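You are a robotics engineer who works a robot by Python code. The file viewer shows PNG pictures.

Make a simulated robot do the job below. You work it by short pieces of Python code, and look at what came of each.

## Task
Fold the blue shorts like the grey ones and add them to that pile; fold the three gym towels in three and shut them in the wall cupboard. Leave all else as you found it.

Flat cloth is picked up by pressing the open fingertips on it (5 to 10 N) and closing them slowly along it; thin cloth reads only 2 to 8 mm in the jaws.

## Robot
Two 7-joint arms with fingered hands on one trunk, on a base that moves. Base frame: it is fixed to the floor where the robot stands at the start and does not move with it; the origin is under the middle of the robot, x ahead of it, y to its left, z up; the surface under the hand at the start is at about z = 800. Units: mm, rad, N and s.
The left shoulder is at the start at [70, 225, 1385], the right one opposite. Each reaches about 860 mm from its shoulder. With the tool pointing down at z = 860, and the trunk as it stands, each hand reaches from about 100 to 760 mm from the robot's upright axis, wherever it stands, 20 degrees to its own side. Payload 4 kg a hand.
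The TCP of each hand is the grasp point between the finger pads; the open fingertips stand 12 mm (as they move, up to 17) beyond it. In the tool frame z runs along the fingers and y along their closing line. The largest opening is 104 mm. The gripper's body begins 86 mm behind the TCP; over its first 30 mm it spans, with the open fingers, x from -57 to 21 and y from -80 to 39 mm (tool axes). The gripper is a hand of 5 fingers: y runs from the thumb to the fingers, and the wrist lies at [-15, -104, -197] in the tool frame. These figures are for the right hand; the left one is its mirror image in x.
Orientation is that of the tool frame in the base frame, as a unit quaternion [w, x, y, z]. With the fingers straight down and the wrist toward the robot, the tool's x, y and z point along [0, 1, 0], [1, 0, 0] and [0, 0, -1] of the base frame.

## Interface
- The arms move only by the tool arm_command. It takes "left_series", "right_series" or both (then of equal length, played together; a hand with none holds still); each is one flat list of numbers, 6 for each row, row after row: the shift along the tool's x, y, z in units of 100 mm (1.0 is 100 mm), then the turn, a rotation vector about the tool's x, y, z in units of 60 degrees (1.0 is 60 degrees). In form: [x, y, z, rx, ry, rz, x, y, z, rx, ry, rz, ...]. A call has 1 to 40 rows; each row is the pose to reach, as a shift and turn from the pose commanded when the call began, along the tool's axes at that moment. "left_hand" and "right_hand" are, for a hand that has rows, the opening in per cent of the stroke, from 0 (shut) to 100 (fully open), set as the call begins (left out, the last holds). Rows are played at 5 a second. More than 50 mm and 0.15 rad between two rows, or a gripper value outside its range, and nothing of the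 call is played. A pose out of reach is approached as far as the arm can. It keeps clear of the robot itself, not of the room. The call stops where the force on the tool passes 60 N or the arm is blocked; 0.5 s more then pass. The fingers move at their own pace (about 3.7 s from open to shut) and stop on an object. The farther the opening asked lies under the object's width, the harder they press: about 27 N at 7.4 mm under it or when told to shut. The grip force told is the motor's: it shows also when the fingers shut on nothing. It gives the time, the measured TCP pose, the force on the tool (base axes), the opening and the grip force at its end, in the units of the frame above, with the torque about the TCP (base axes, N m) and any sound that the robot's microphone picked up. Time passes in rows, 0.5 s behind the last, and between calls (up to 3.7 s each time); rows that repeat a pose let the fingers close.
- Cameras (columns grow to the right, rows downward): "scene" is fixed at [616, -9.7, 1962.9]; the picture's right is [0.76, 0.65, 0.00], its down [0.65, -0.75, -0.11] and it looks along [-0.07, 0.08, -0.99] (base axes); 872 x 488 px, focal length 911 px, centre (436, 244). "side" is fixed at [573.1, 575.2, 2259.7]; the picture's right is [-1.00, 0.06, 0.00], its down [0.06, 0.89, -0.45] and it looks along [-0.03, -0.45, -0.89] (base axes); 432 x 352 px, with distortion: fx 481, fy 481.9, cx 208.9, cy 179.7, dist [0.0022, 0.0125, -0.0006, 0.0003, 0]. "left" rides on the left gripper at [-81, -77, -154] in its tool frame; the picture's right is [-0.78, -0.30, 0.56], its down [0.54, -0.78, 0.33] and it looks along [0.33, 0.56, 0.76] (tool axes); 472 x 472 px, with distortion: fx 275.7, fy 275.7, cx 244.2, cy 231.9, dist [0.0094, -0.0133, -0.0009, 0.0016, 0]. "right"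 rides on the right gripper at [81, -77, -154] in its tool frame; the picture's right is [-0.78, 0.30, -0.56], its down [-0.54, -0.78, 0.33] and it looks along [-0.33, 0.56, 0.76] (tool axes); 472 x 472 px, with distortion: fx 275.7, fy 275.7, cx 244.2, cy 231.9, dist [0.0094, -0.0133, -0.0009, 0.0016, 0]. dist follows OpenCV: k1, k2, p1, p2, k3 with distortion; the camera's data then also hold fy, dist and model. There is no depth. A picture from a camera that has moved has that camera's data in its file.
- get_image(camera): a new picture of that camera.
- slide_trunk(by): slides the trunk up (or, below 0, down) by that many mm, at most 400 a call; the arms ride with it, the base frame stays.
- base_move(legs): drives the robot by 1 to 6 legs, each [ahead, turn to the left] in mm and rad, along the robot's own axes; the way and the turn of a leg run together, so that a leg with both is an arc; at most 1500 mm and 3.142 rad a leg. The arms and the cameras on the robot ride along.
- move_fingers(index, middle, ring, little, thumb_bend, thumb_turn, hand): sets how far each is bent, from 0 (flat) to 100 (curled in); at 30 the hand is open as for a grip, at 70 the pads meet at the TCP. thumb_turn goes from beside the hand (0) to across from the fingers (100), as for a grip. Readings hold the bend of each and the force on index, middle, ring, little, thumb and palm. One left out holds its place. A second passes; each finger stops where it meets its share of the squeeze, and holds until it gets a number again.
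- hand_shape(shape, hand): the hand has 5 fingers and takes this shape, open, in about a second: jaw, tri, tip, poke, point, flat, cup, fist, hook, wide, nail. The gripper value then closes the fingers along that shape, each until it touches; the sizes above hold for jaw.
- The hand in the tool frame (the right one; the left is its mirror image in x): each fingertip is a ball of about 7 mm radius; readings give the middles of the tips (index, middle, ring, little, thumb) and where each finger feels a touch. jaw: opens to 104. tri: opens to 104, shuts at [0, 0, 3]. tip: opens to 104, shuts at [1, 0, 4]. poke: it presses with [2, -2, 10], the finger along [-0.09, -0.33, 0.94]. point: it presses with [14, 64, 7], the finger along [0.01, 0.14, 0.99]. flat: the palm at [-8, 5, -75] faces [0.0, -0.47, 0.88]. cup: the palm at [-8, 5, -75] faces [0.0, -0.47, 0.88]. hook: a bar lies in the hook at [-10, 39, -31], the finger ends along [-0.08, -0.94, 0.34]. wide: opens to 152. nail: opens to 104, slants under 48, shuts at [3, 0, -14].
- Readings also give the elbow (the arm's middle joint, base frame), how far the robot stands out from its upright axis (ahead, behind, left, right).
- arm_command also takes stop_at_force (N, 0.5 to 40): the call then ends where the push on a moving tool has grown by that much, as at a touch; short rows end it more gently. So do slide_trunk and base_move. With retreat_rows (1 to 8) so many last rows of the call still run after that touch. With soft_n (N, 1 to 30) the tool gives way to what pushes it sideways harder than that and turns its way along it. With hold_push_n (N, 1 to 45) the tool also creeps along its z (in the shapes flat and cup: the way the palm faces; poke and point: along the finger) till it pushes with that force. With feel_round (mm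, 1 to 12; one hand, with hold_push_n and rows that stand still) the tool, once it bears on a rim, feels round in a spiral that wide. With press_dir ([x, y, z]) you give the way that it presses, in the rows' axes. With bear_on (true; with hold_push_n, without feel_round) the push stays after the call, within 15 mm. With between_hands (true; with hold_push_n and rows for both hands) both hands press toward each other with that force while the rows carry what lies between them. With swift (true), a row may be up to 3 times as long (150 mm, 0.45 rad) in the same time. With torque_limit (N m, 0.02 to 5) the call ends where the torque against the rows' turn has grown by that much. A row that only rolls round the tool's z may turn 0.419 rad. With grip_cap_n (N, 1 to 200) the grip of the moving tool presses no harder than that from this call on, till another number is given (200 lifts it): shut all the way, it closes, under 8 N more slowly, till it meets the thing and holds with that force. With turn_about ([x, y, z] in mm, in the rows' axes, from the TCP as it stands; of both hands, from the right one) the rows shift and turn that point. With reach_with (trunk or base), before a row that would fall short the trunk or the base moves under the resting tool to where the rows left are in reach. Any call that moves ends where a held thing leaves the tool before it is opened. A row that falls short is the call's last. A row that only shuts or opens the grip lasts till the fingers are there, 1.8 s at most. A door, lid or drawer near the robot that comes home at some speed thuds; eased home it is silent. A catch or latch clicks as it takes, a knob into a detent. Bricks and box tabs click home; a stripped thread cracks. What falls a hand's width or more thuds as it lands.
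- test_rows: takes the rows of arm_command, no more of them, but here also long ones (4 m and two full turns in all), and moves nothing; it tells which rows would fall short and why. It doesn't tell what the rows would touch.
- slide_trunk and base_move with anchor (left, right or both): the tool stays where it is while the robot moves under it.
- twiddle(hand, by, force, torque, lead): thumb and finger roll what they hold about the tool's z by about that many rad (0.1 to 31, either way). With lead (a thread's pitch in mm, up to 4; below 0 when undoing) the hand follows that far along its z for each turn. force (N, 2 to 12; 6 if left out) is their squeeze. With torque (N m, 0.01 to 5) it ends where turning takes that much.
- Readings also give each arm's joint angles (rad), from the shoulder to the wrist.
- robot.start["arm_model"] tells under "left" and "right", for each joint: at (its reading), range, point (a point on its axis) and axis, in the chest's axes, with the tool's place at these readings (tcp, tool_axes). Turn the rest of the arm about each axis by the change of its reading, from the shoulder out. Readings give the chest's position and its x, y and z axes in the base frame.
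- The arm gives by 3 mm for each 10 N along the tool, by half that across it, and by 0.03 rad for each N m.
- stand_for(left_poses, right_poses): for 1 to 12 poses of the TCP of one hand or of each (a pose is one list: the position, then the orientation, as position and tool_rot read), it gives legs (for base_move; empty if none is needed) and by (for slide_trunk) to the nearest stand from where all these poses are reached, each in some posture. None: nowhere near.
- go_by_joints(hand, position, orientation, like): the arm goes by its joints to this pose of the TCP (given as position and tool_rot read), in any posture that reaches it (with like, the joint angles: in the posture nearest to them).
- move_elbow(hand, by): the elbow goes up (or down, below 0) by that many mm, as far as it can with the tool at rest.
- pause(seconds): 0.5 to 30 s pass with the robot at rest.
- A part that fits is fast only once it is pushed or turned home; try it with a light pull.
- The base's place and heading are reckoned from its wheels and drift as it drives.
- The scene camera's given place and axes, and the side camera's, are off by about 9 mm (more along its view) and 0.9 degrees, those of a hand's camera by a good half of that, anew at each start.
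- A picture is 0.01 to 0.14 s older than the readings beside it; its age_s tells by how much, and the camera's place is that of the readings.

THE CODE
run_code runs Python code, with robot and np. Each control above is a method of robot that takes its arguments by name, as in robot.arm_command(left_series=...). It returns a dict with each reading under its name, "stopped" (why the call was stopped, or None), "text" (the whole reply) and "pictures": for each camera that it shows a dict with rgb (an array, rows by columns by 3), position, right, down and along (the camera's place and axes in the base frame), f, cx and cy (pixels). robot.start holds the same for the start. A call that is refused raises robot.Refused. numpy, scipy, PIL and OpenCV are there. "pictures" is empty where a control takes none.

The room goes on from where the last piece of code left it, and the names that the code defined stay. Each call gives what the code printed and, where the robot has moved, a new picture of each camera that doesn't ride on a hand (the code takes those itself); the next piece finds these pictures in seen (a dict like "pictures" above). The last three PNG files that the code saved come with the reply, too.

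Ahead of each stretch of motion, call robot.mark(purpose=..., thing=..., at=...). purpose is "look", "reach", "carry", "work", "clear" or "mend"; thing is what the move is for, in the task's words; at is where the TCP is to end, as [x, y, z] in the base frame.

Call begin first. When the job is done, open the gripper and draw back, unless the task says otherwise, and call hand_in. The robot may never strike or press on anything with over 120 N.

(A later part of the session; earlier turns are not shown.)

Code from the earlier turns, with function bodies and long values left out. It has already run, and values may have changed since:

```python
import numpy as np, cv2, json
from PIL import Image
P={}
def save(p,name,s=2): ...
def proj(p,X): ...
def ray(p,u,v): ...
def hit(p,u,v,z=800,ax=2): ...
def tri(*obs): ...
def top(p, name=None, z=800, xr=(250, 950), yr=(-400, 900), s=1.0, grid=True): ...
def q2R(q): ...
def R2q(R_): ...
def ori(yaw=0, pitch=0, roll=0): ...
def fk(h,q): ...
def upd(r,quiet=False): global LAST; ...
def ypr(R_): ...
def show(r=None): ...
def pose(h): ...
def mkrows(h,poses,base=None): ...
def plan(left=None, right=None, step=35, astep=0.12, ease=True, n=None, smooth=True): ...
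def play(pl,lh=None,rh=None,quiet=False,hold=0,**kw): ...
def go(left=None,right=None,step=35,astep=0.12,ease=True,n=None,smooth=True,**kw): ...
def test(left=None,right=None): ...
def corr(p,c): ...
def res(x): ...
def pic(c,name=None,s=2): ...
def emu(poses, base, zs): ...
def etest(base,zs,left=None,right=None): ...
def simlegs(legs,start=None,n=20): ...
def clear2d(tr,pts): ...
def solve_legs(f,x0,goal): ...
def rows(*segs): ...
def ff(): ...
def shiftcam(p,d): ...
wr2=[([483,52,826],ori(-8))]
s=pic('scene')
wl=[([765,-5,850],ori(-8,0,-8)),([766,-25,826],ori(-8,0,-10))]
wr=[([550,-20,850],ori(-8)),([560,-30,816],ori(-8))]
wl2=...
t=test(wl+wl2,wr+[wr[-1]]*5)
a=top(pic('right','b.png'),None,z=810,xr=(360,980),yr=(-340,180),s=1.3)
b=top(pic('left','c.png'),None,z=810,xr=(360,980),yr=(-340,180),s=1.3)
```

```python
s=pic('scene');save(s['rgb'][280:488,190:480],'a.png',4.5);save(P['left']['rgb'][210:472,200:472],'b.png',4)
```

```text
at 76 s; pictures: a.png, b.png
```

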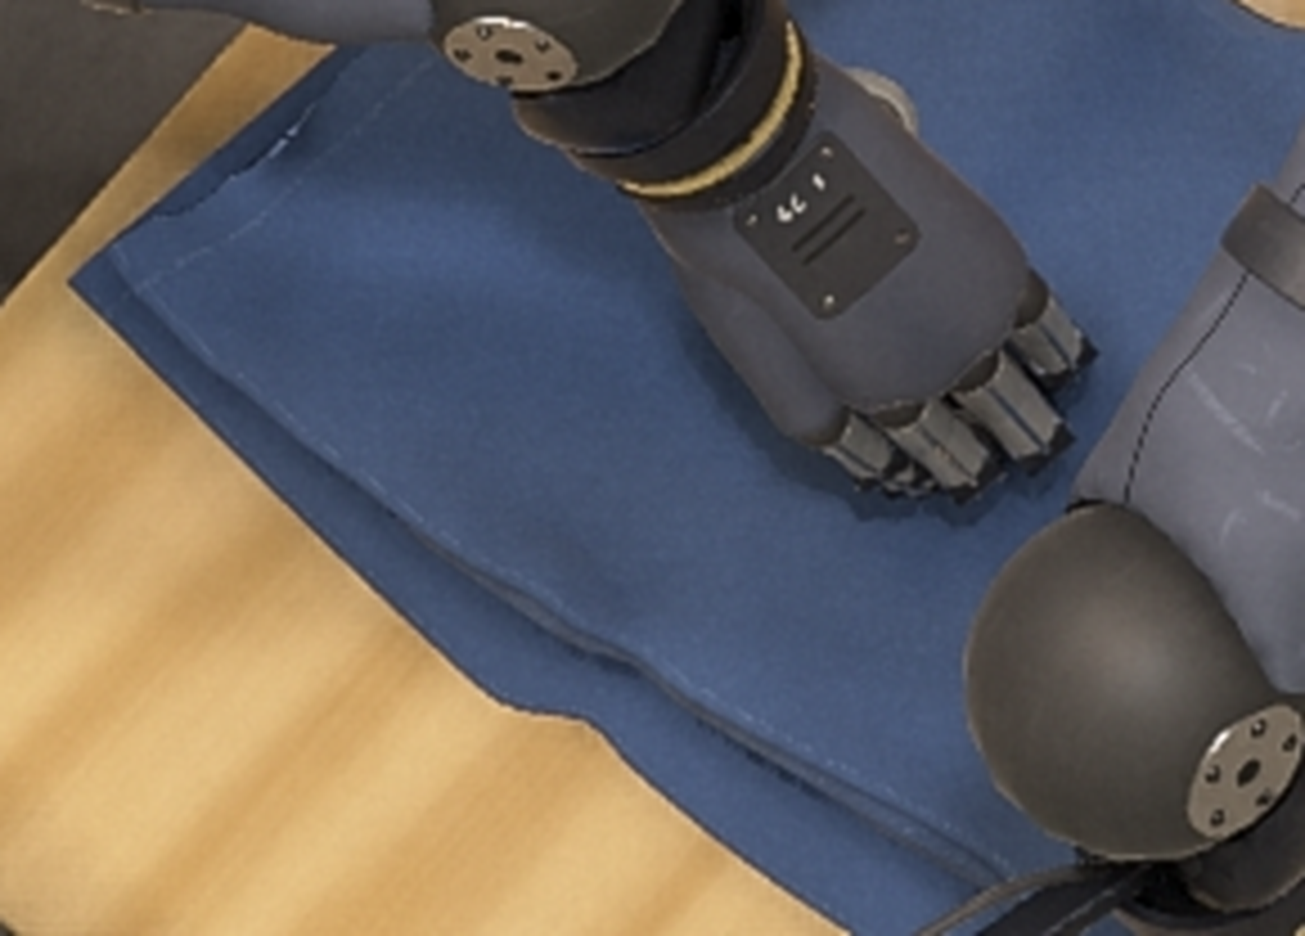

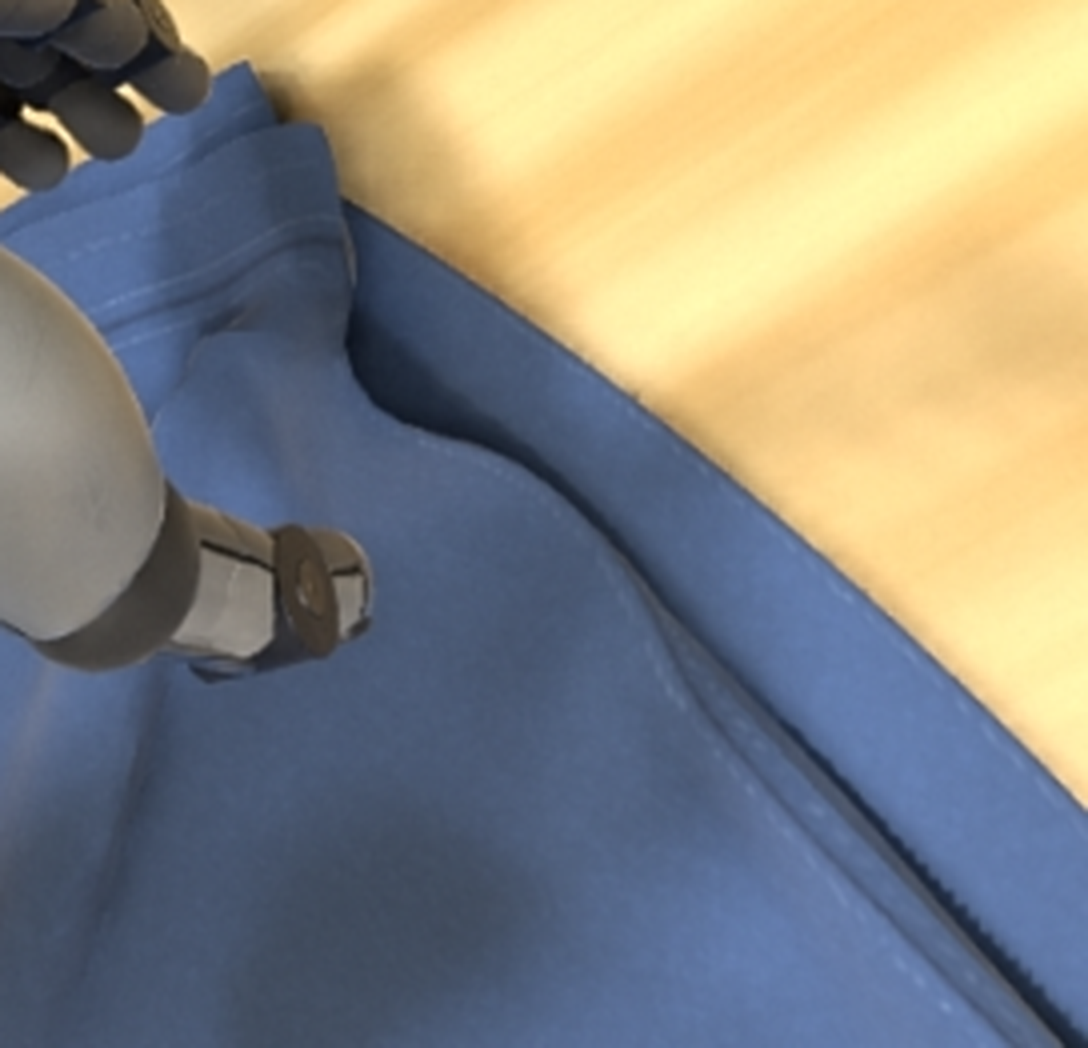

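```python
robot.mark(purpose='mend',thing='blue shorts',at=[590,-225,820])
wl=[([745,-30,880],ori(-8)),([722,35,845],ori(-8)),([720,42,816],ori(-8))];wr=[([570,-55,835],ori(-8)),([590,-90,828],ori(-8,0,-5)),([598,-105,820],ori(-8,0,-8))]
wr2=[([594,-160,819],ori(-8,0,-10)),([588,-222,819],ori(-8,0,-12)),([575,-225,850],ori(-8,0,-10)),([530,-190,900],ori(-8,0,0))]
t=test(wl+[wl[-1]]*4,wr+wr2)
if 'every row' in t['text']:
    go(left=wl,right=wr,step=25,rh=100,quiet=True)
    go(right=wr2,step=16)
a=top(pic('right','b.png'),None,z=808,xr=(360,980),yr=(-340,180),s=1.3);b=top(pic('scene'),None,z=808,xr=(360,980),yr=(-340,180),s=1.3)
Image.fromarray(np.hstack([a,b])).save('a.png')
```

```text
every row is in reach
t 82.6 stopped: None base [90.6, 195.5, -0.861] chest z 1250.6
  left [720.4, 42.4, 816.7] ypr [-8.2  0.1  0.3] F [-0.7, -1.8, 1.7] open 77.5 grip 0.1 elb [604.0, 361.0, 1125.0]
  right [529.0, -189.6, 899.5] ypr [-8.2 -0.1  0.1] F [-0.1, -1.1, 0.2] open 96.3 grip 0.1 elb [121.0, -261.0, 1112.0]
  extra {"right joints allow a turn about the tool's z of": [1.571, -1.396], 'stops so far': 1}
at 83 s; pictures: scene, side, b.png, a.png
```

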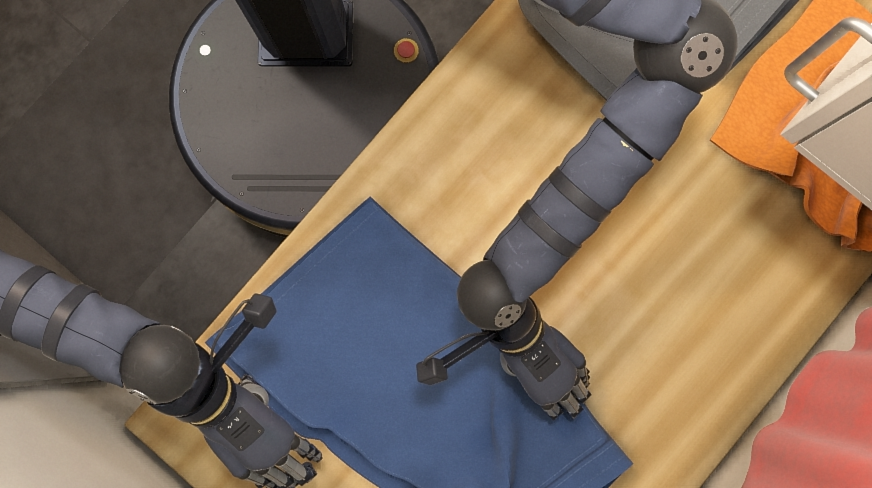

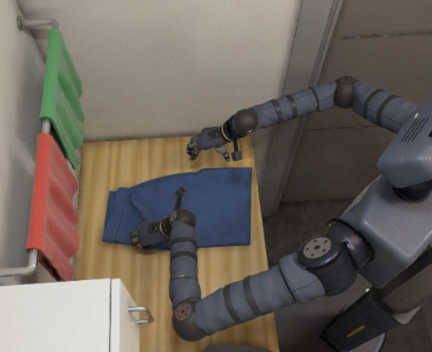

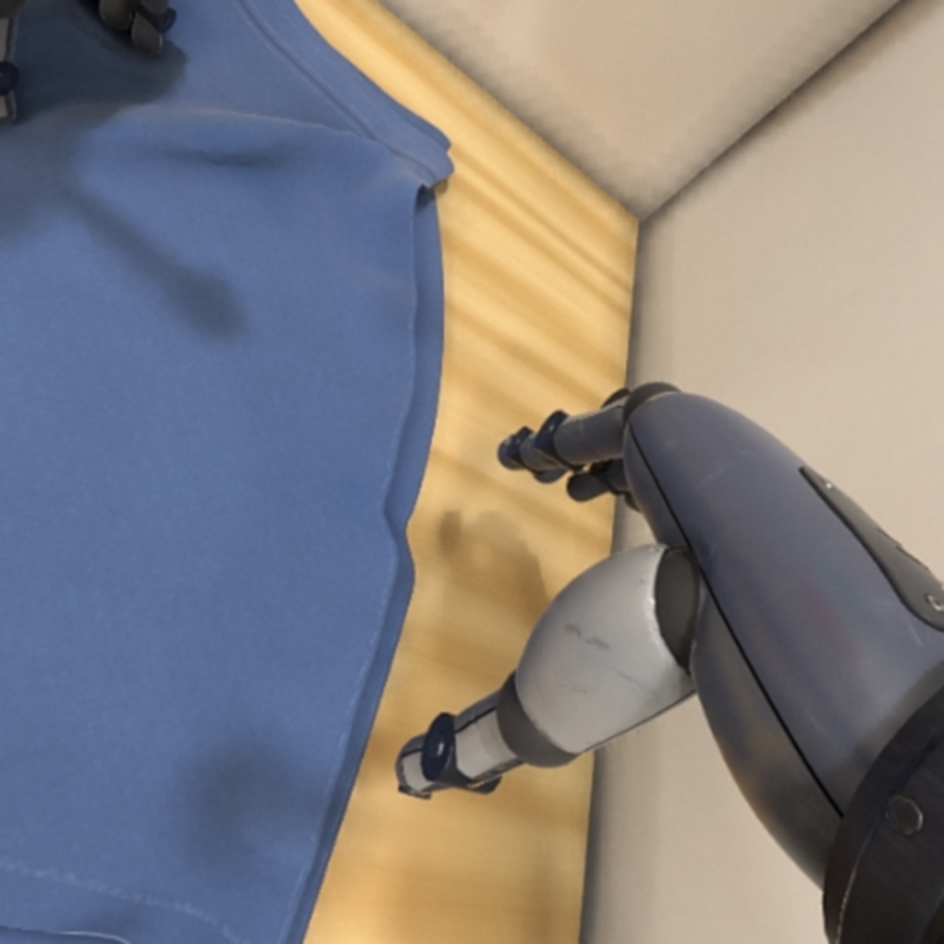

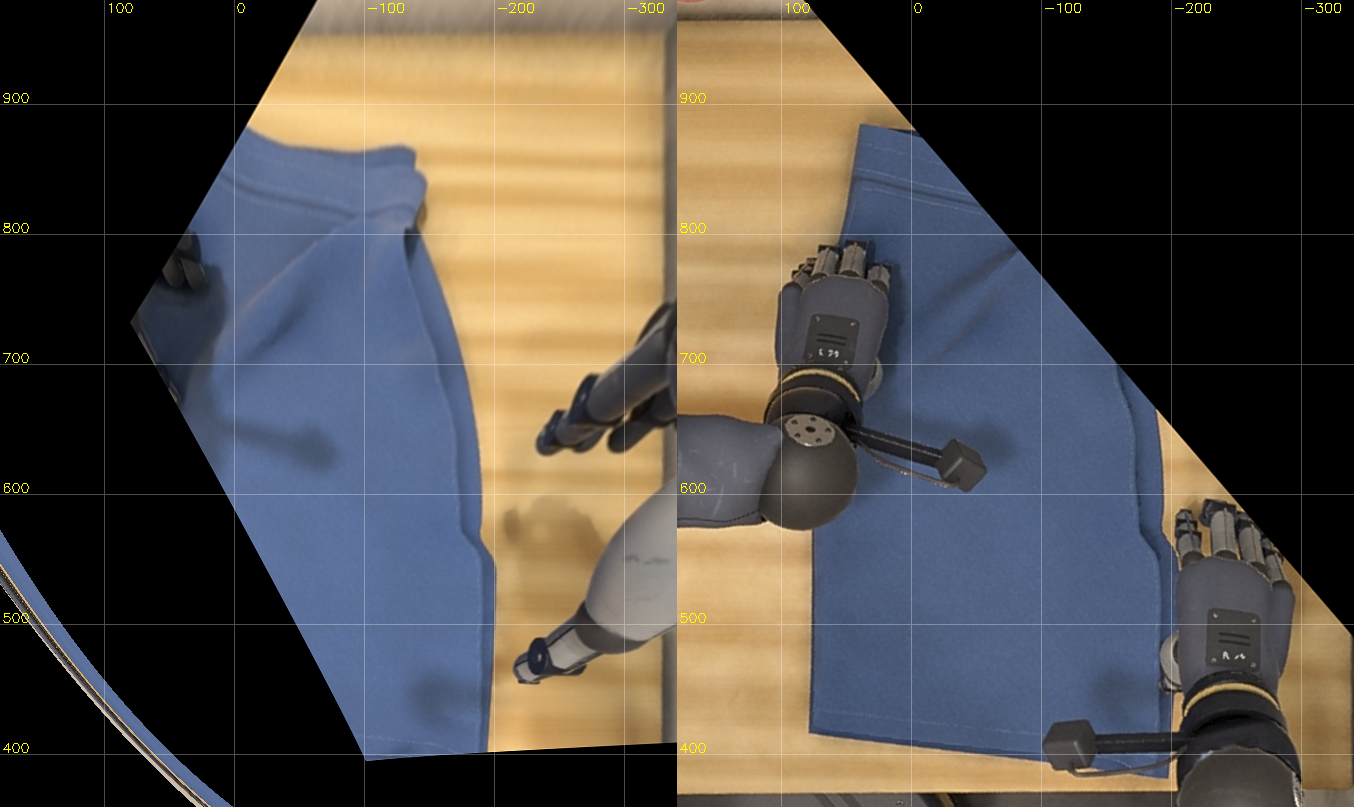

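```python
Ol,Or=ori(-13,0,-6),ori(-3,0,6)
wl=[([712,44,842],ori(-8)),([640,60,848],Ol),([617,63,826],Ol)];wr=[([550,-175,880],ori(-6)),([582,-158,850],Or),([587,-153,826],Or)]
t=test(wl,wr)
robot.mark(purpose='reach',thing='blue shorts',at=[617,63,816])
if 'every row' in t['text']:
    go(left=wl,right=wr,step=16,lh=36,rh=36,hold=1)
pic('left','a.png');pic('right','b.png')
```

```text
every row is in reach
t 88.2 stopped: None base [90.6, 195.5, -0.861] chest z 1250.1
  left [617.0, 62.2, 826.0] ypr [-12.9  -0.3  -6.4] F [0.3, -1.2, 1.7] open 37.8 grip 0.1 elb [594.0, 402.0, 1134.0]
  right [587.8, -153.1, 826.1] ypr [-3.1  0.2  6. ] F [-0.7, -0.8, 1.4] open 39.0 grip 0.0 elb [181.0, -203.0, 1097.0]
  extra {"left joints allow a turn about the tool's z of": [1.047, -1.571], "right joints allow a turn about the tool's z of": [1.047, -0.524], 'stops so far': 1}
at 88 s; pictures: scene, side, a.png, b.png
```

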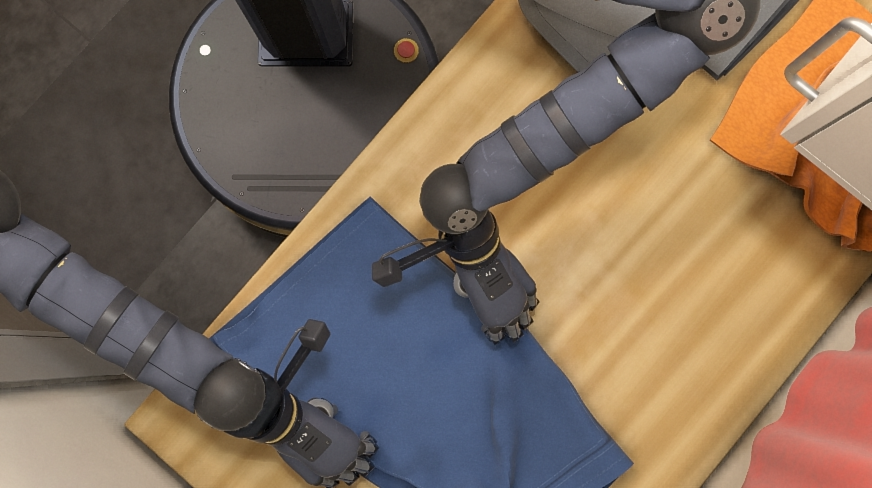

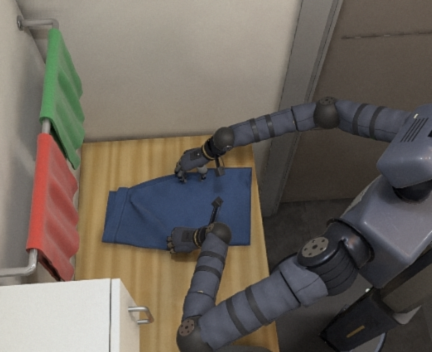

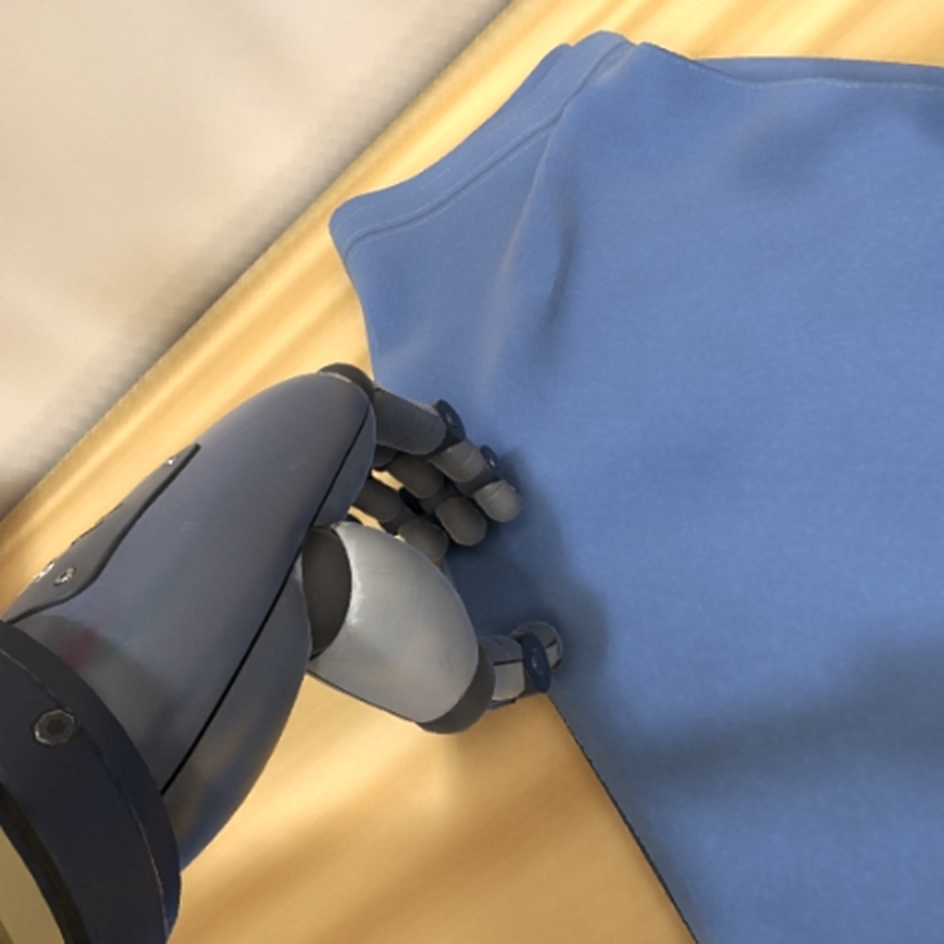

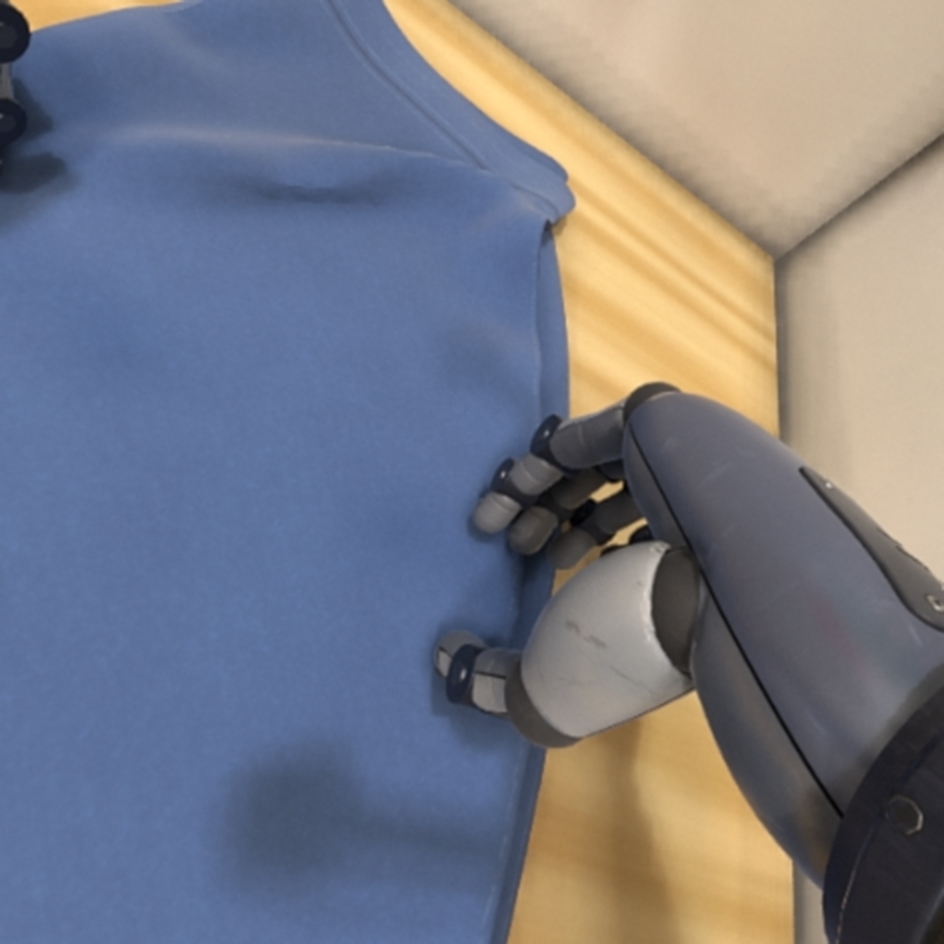

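```python
def pinch(hands=('left','right'),down=8,F=7,side={},nclose=10,shift={}):
    a={}
    for h in hands:
        sx=side.get(h,0);a[h+'_series']=rows((sx*.6,0,down*.5),*[(sx,0,down)]*5)
    upd(robot.arm_command(**a,hold_push_n=F))
    a={}
    for h in hands:
        s=shift.get(h,0);a[h+'_series']=rows(*[(0,s*min(1,(i+1)/(nclose-3)),0) for i in range(nclose)]);a[h+'_hand']=0
    return upd(robot.arm_command(**a,hold_push_n=F))
pinch(side={'left':-5})
robot.mark(purpose='work',thing='blue shorts',at=[600,55,930])
pl,pr=pose('left')[0],pose('right')[0]
go(left=[(pl+[0,0,30],Ol),(pl+[-12,0,110],ori(-13,10,-6))],right=[(pr+[0,0,30],Or),(pr+[-12,0,110],ori(-3,10,6))],step=20)
pic('left','a.png');pic('right','b.png');save(pic('side')['rgb'][90:330,70:310],'c.png',4)
```

```text
t 89.9 stopped: None base [90.6, 195.5, -0.861] chest z 1250.2
  left [615.8, 56.6, 816.3] ypr [-12.9   0.1  -6.3] F [0.7, 0.8, 4.8] open 37.8 grip 0.1 elb [593.0, 395.0, 1125.0]
  right [587.9, -152.2, 816.7] ypr [-3.1  0.2  5.9] F [-0.6, -1.3, 5.7] open 36.7 grip 0.1 elb [182.0, -198.0, 1093.0]
  extra {'left_mean force': [0.62, 0.21, 2.9], 'right_mean force': [-0.32, -1.35, 4.11], "left joints allow a turn about the tool's z of": [1.047, -1.571], "right joints allow a turn about the tool's z of": [1.047, -0.524], 'stops so far': 1}
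t 94.1 stopped: None base [90.6, 195.5, -0.861] chest z 1250.2
  left [615.6, 55.8, 815.6] ypr [-12.9  -0.1  -6.4] F [-0.4, -0.3, 7.3] open 0.0 grip 27.2 elb [593.0, 395.0, 1124.0]
  right [587.8, -151.3, 817.0] ypr [-2.9  0.3  6. ] F [0.6, -0.8, 6.1] open 0.0 grip 26.5 elb [182.1, -198.0, 1092.0]
  extra {'left_mean force': [-0.18, -0.37, 6.86], 'right_mean force': [-0.16, -0.71, 6.68], "left joints allow a turn about the tool's z of": [1.222, -1.571], "right joints allow a turn about the tool's z of": [1.047, -0.524], 'stops so far': 1}
t 96.1 stopped: None base [90.6, 195.5, -0.861] chest z 1250.8
  left [604.0, 55.7, 922.0] ypr [-13.1   9.8  -5.7] F [-0.2, -0.6, 1.8] open 0.0 grip 26.9 elb [599.0, 400.0, 1145.0]
  right [576.4, -151.8, 923.1] ypr [-3.2  9.7  6. ] F [-0.2, -0.8, -0.1] open 0.0 grip 26.8 elb [137.0, -253.0, 1117.0]
  extra {"left joints allow a turn about the tool's z of": [1.222, -1.047], "right joints allow a turn about the tool's z of": [1.571, -1.222], 'stops so far': 1}
at 96 s; pictures: scene, side, a.png, b.png, c.png
```

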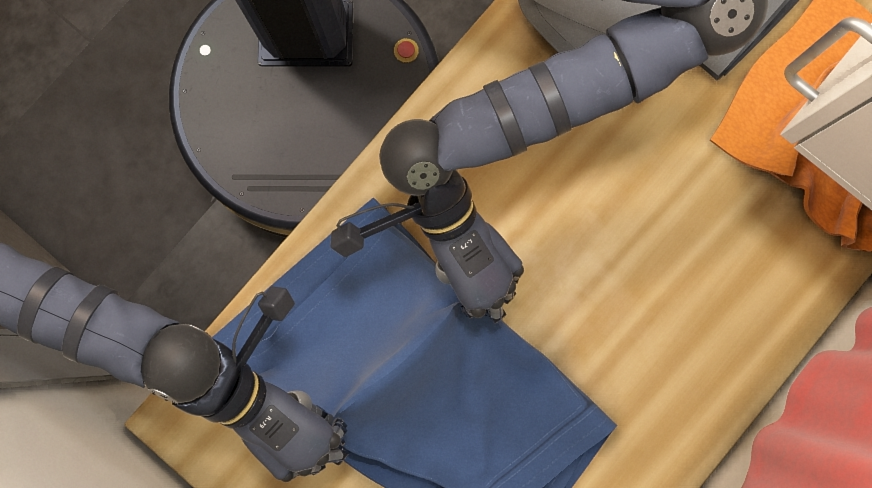

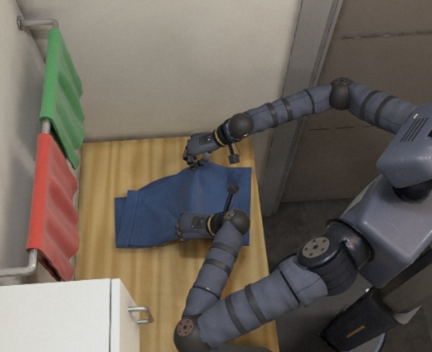

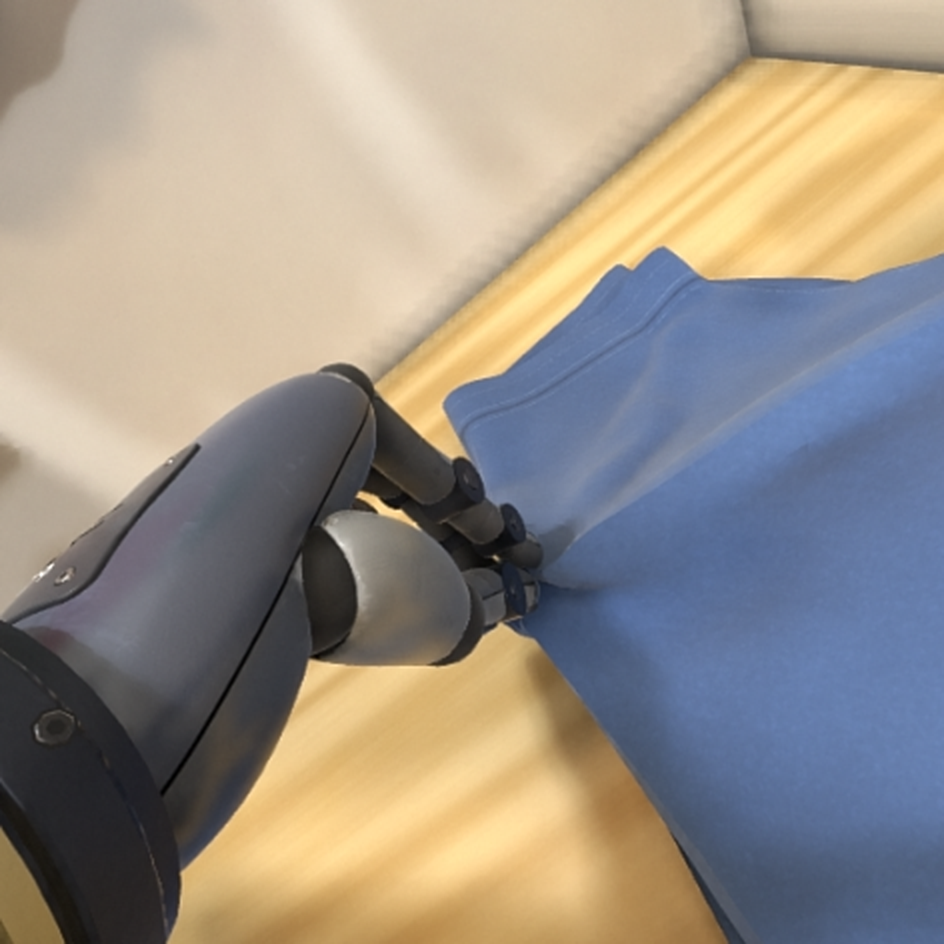

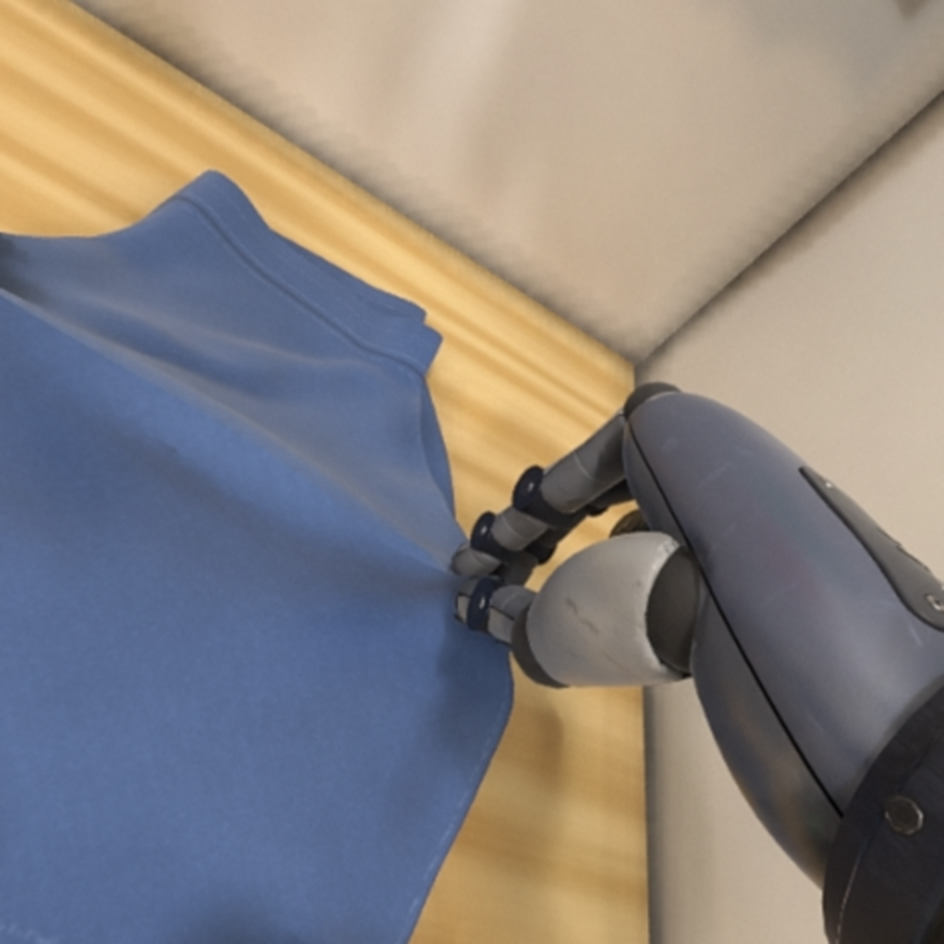

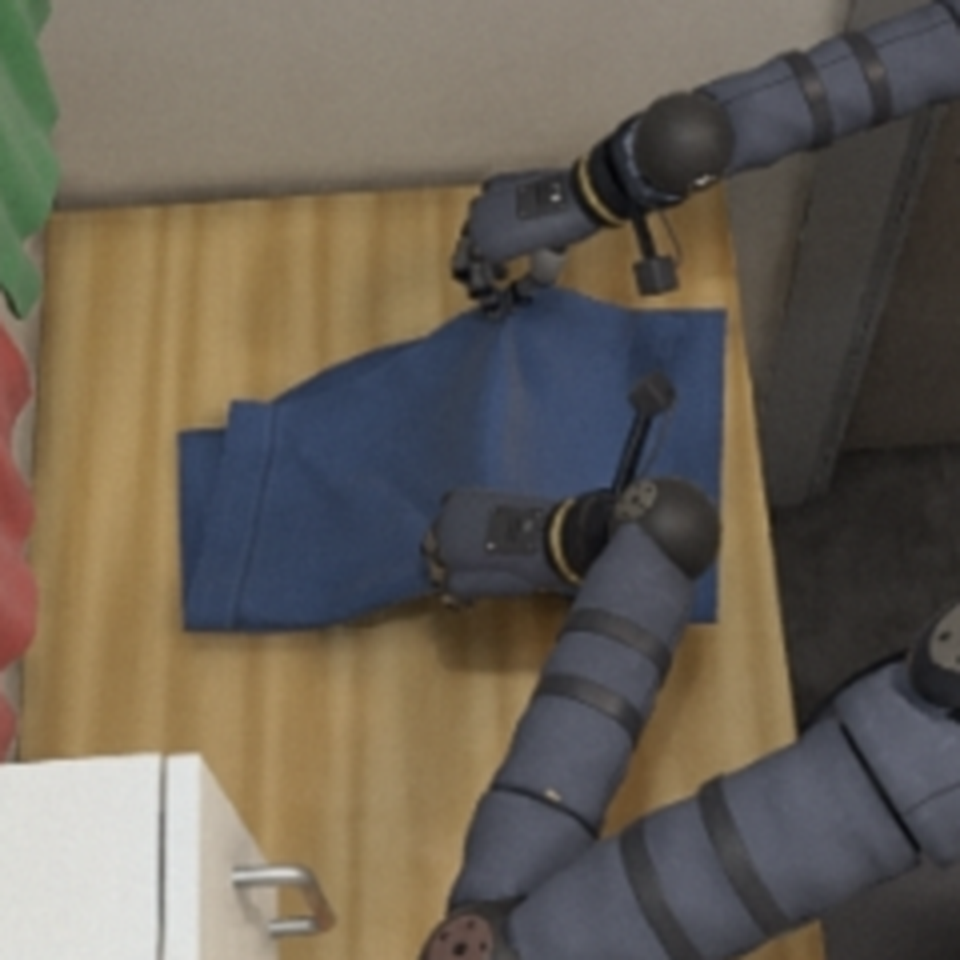

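```python
robot.mark(purpose='mend',thing='blue shorts',at=[616,56,822])
go(left=[([612,56,870],ori(-13,4,-6)),([616,56,824],Ol)],right=[([584,-151,870],ori(-3,4,6)),([588,-151,824],Or)],step=14)
pic('left','a.png');pic('right','b.png');save(pic('side')['rgb'][90:330,70:310],'c.png',4)
```

```text
t 98.4 stopped: None base [90.6, 195.5, -0.862] chest z 1250.8
  left [615.3, 55.9, 825.3] ypr [-12.9   0.2  -6.4] F [0.3, -2.2, 2.5] open 0.0 grip 26.2 elb [593.0, 397.0, 1127.0]
  right [588.3, -150.8, 826.8] ypr [-2.9  0.4  5.9] F [-1.2, 0.1, 5.9] open 0.0 grip 26.6 elb [180.0, -201.0, 1095.0]
  extra {"left joints allow a turn about the tool's z of": [1.047, -1.571], "right joints allow a turn about the tool's z of": [1.047, -0.524], 'stops so far': 1}
at 98 s; pictures: scene, side, a.png, b.png, c.png
```

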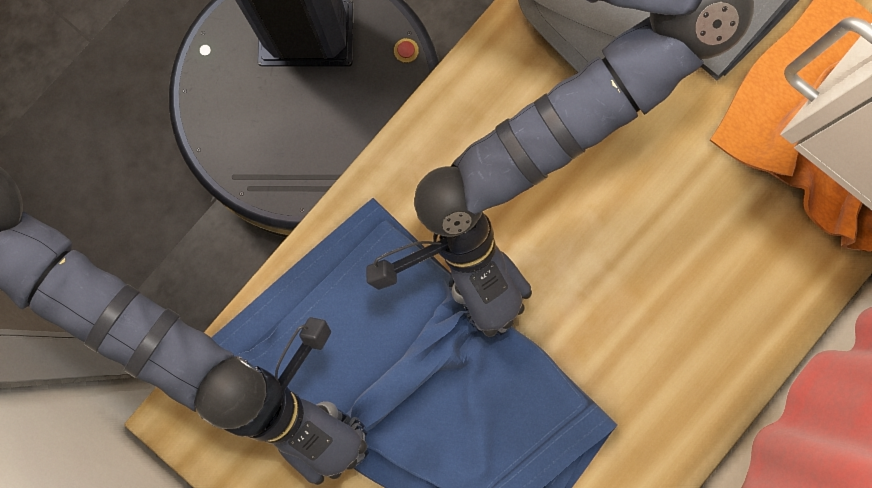

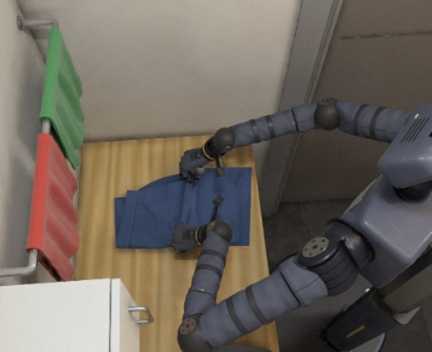

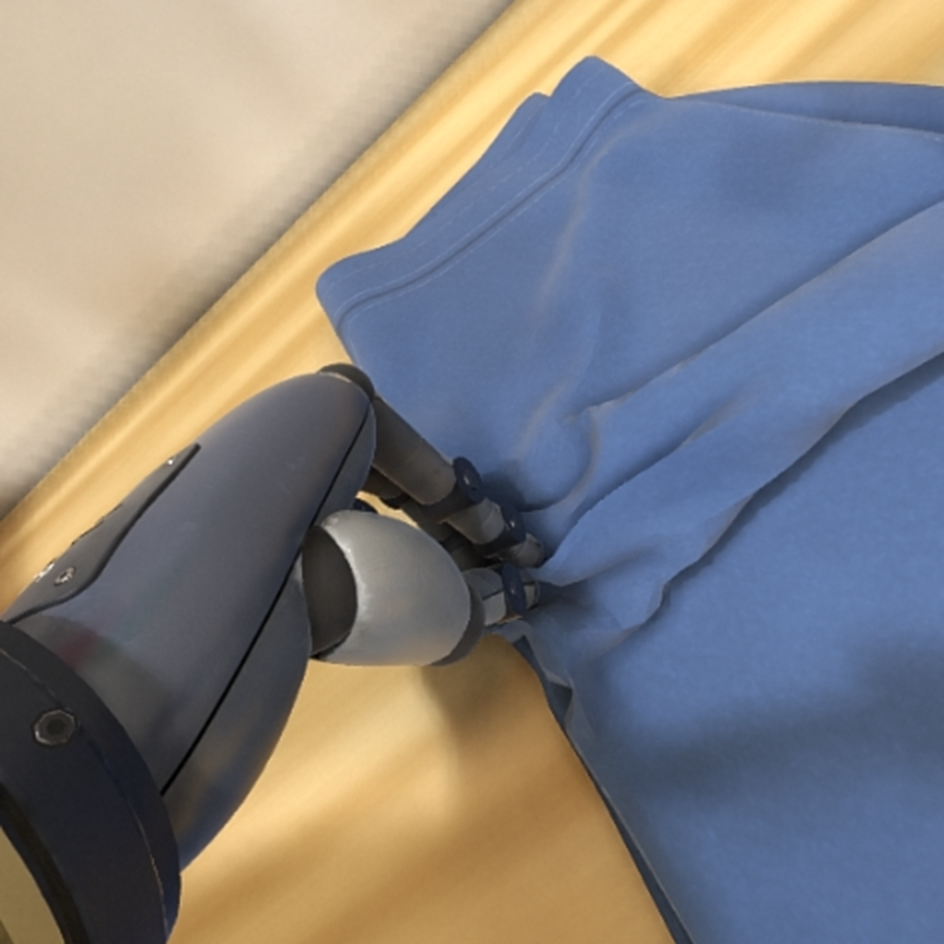

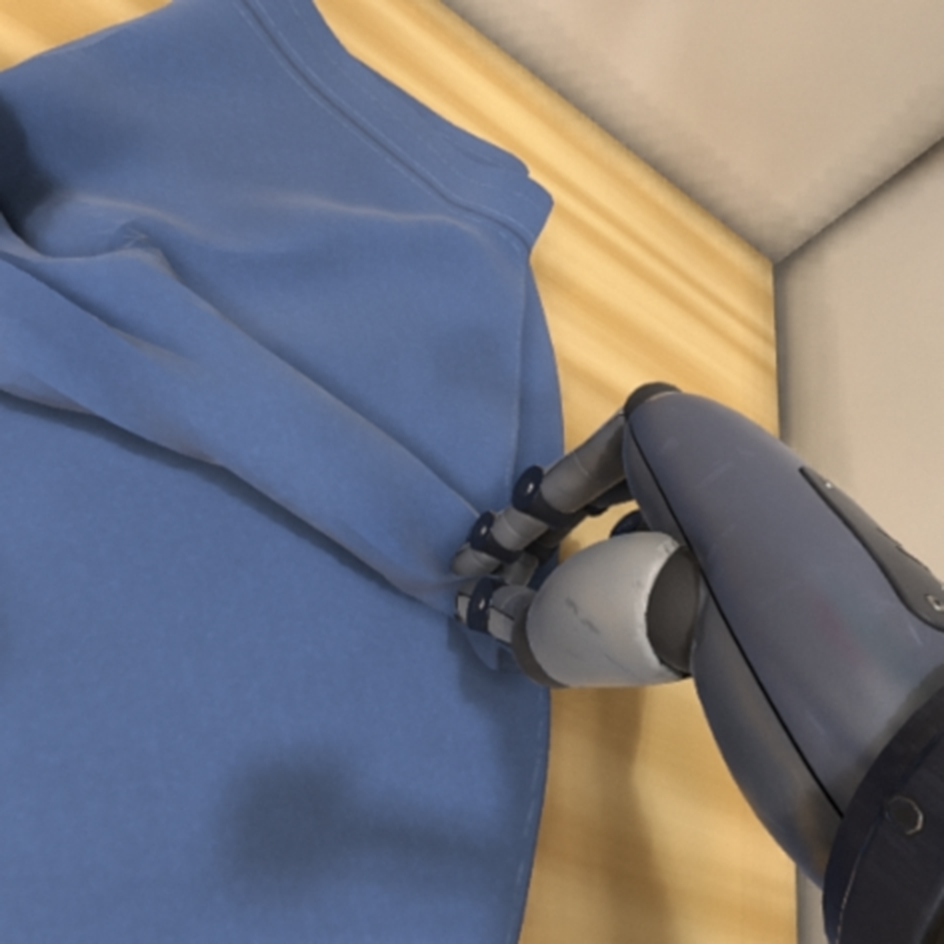

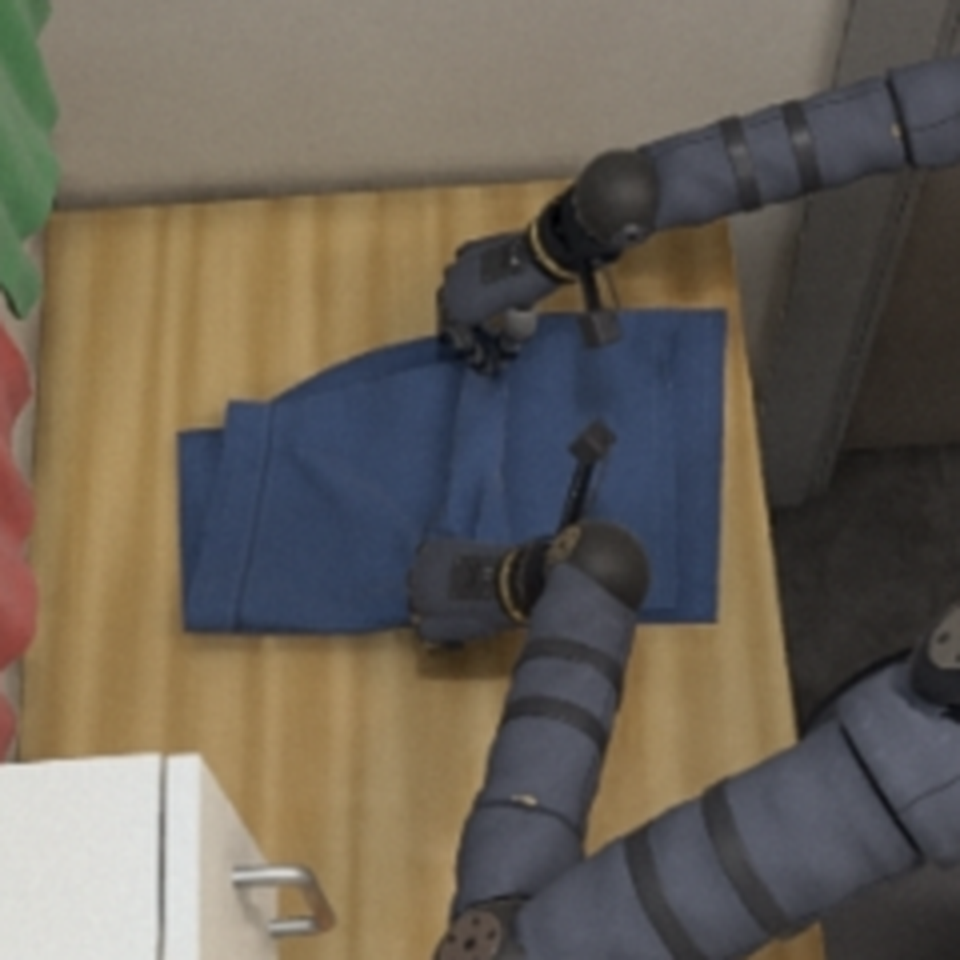

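```python
robot.mark(purpose='mend',thing='blue shorts',at=[745,-35,860])
go(left=[([615,56,832],Ol)],right=[([588,-151,833],Or)],n=4,lh=100,rh=100,quiet=True)
wl=[([622,56,868],ori(-15)),([690,20,875],ori(-40)),([745,-25,860],ori(-65))];wr=[([584,-151,868],ori(0)),([540,-120,875],ori(20)),([500,-62,860],ori(45))]
t=test(wl,wr)
if 'every row' in t['text']: go(left=wl,right=wr)
a=top(pic('right','b.png'),None,z=808,xr=(360,980),yr=(-340,180),s=1.3);b=top(pic('scene'),None,z=808,xr=(360,980),yr=(-340,180),s=1.3)
Image.fromarray(np.hstack([a,b])).save('a.png');pic('left','c.png')
```

```text
every row is in reach
t 102.2 stopped: None base [90.6, 195.5, -0.861] chest z 1250.4
  left [745.5, -25.5, 859.5] ypr [-64.8  -0.2  -0.4] F [1.5, -0.6, 0.5] open 96.5 grip 0.1 elb [619.0, 351.0, 1162.0]
  right [499.9, -61.3, 860.7] ypr [45.  -0.   0.1] F [-0.8, 0.2, 0.6] open 103.0 grip 0.0 elb [145.0, -242.0, 1106.0]
  extra {"left joints allow a turn about the tool's z of": [0.0, -2.793], "right joints allow a turn about the tool's z of": [2.094, -1.047], 'stops so far': 1}
at 104 s; pictures: scene, side, b.png, a.png, c.png
```

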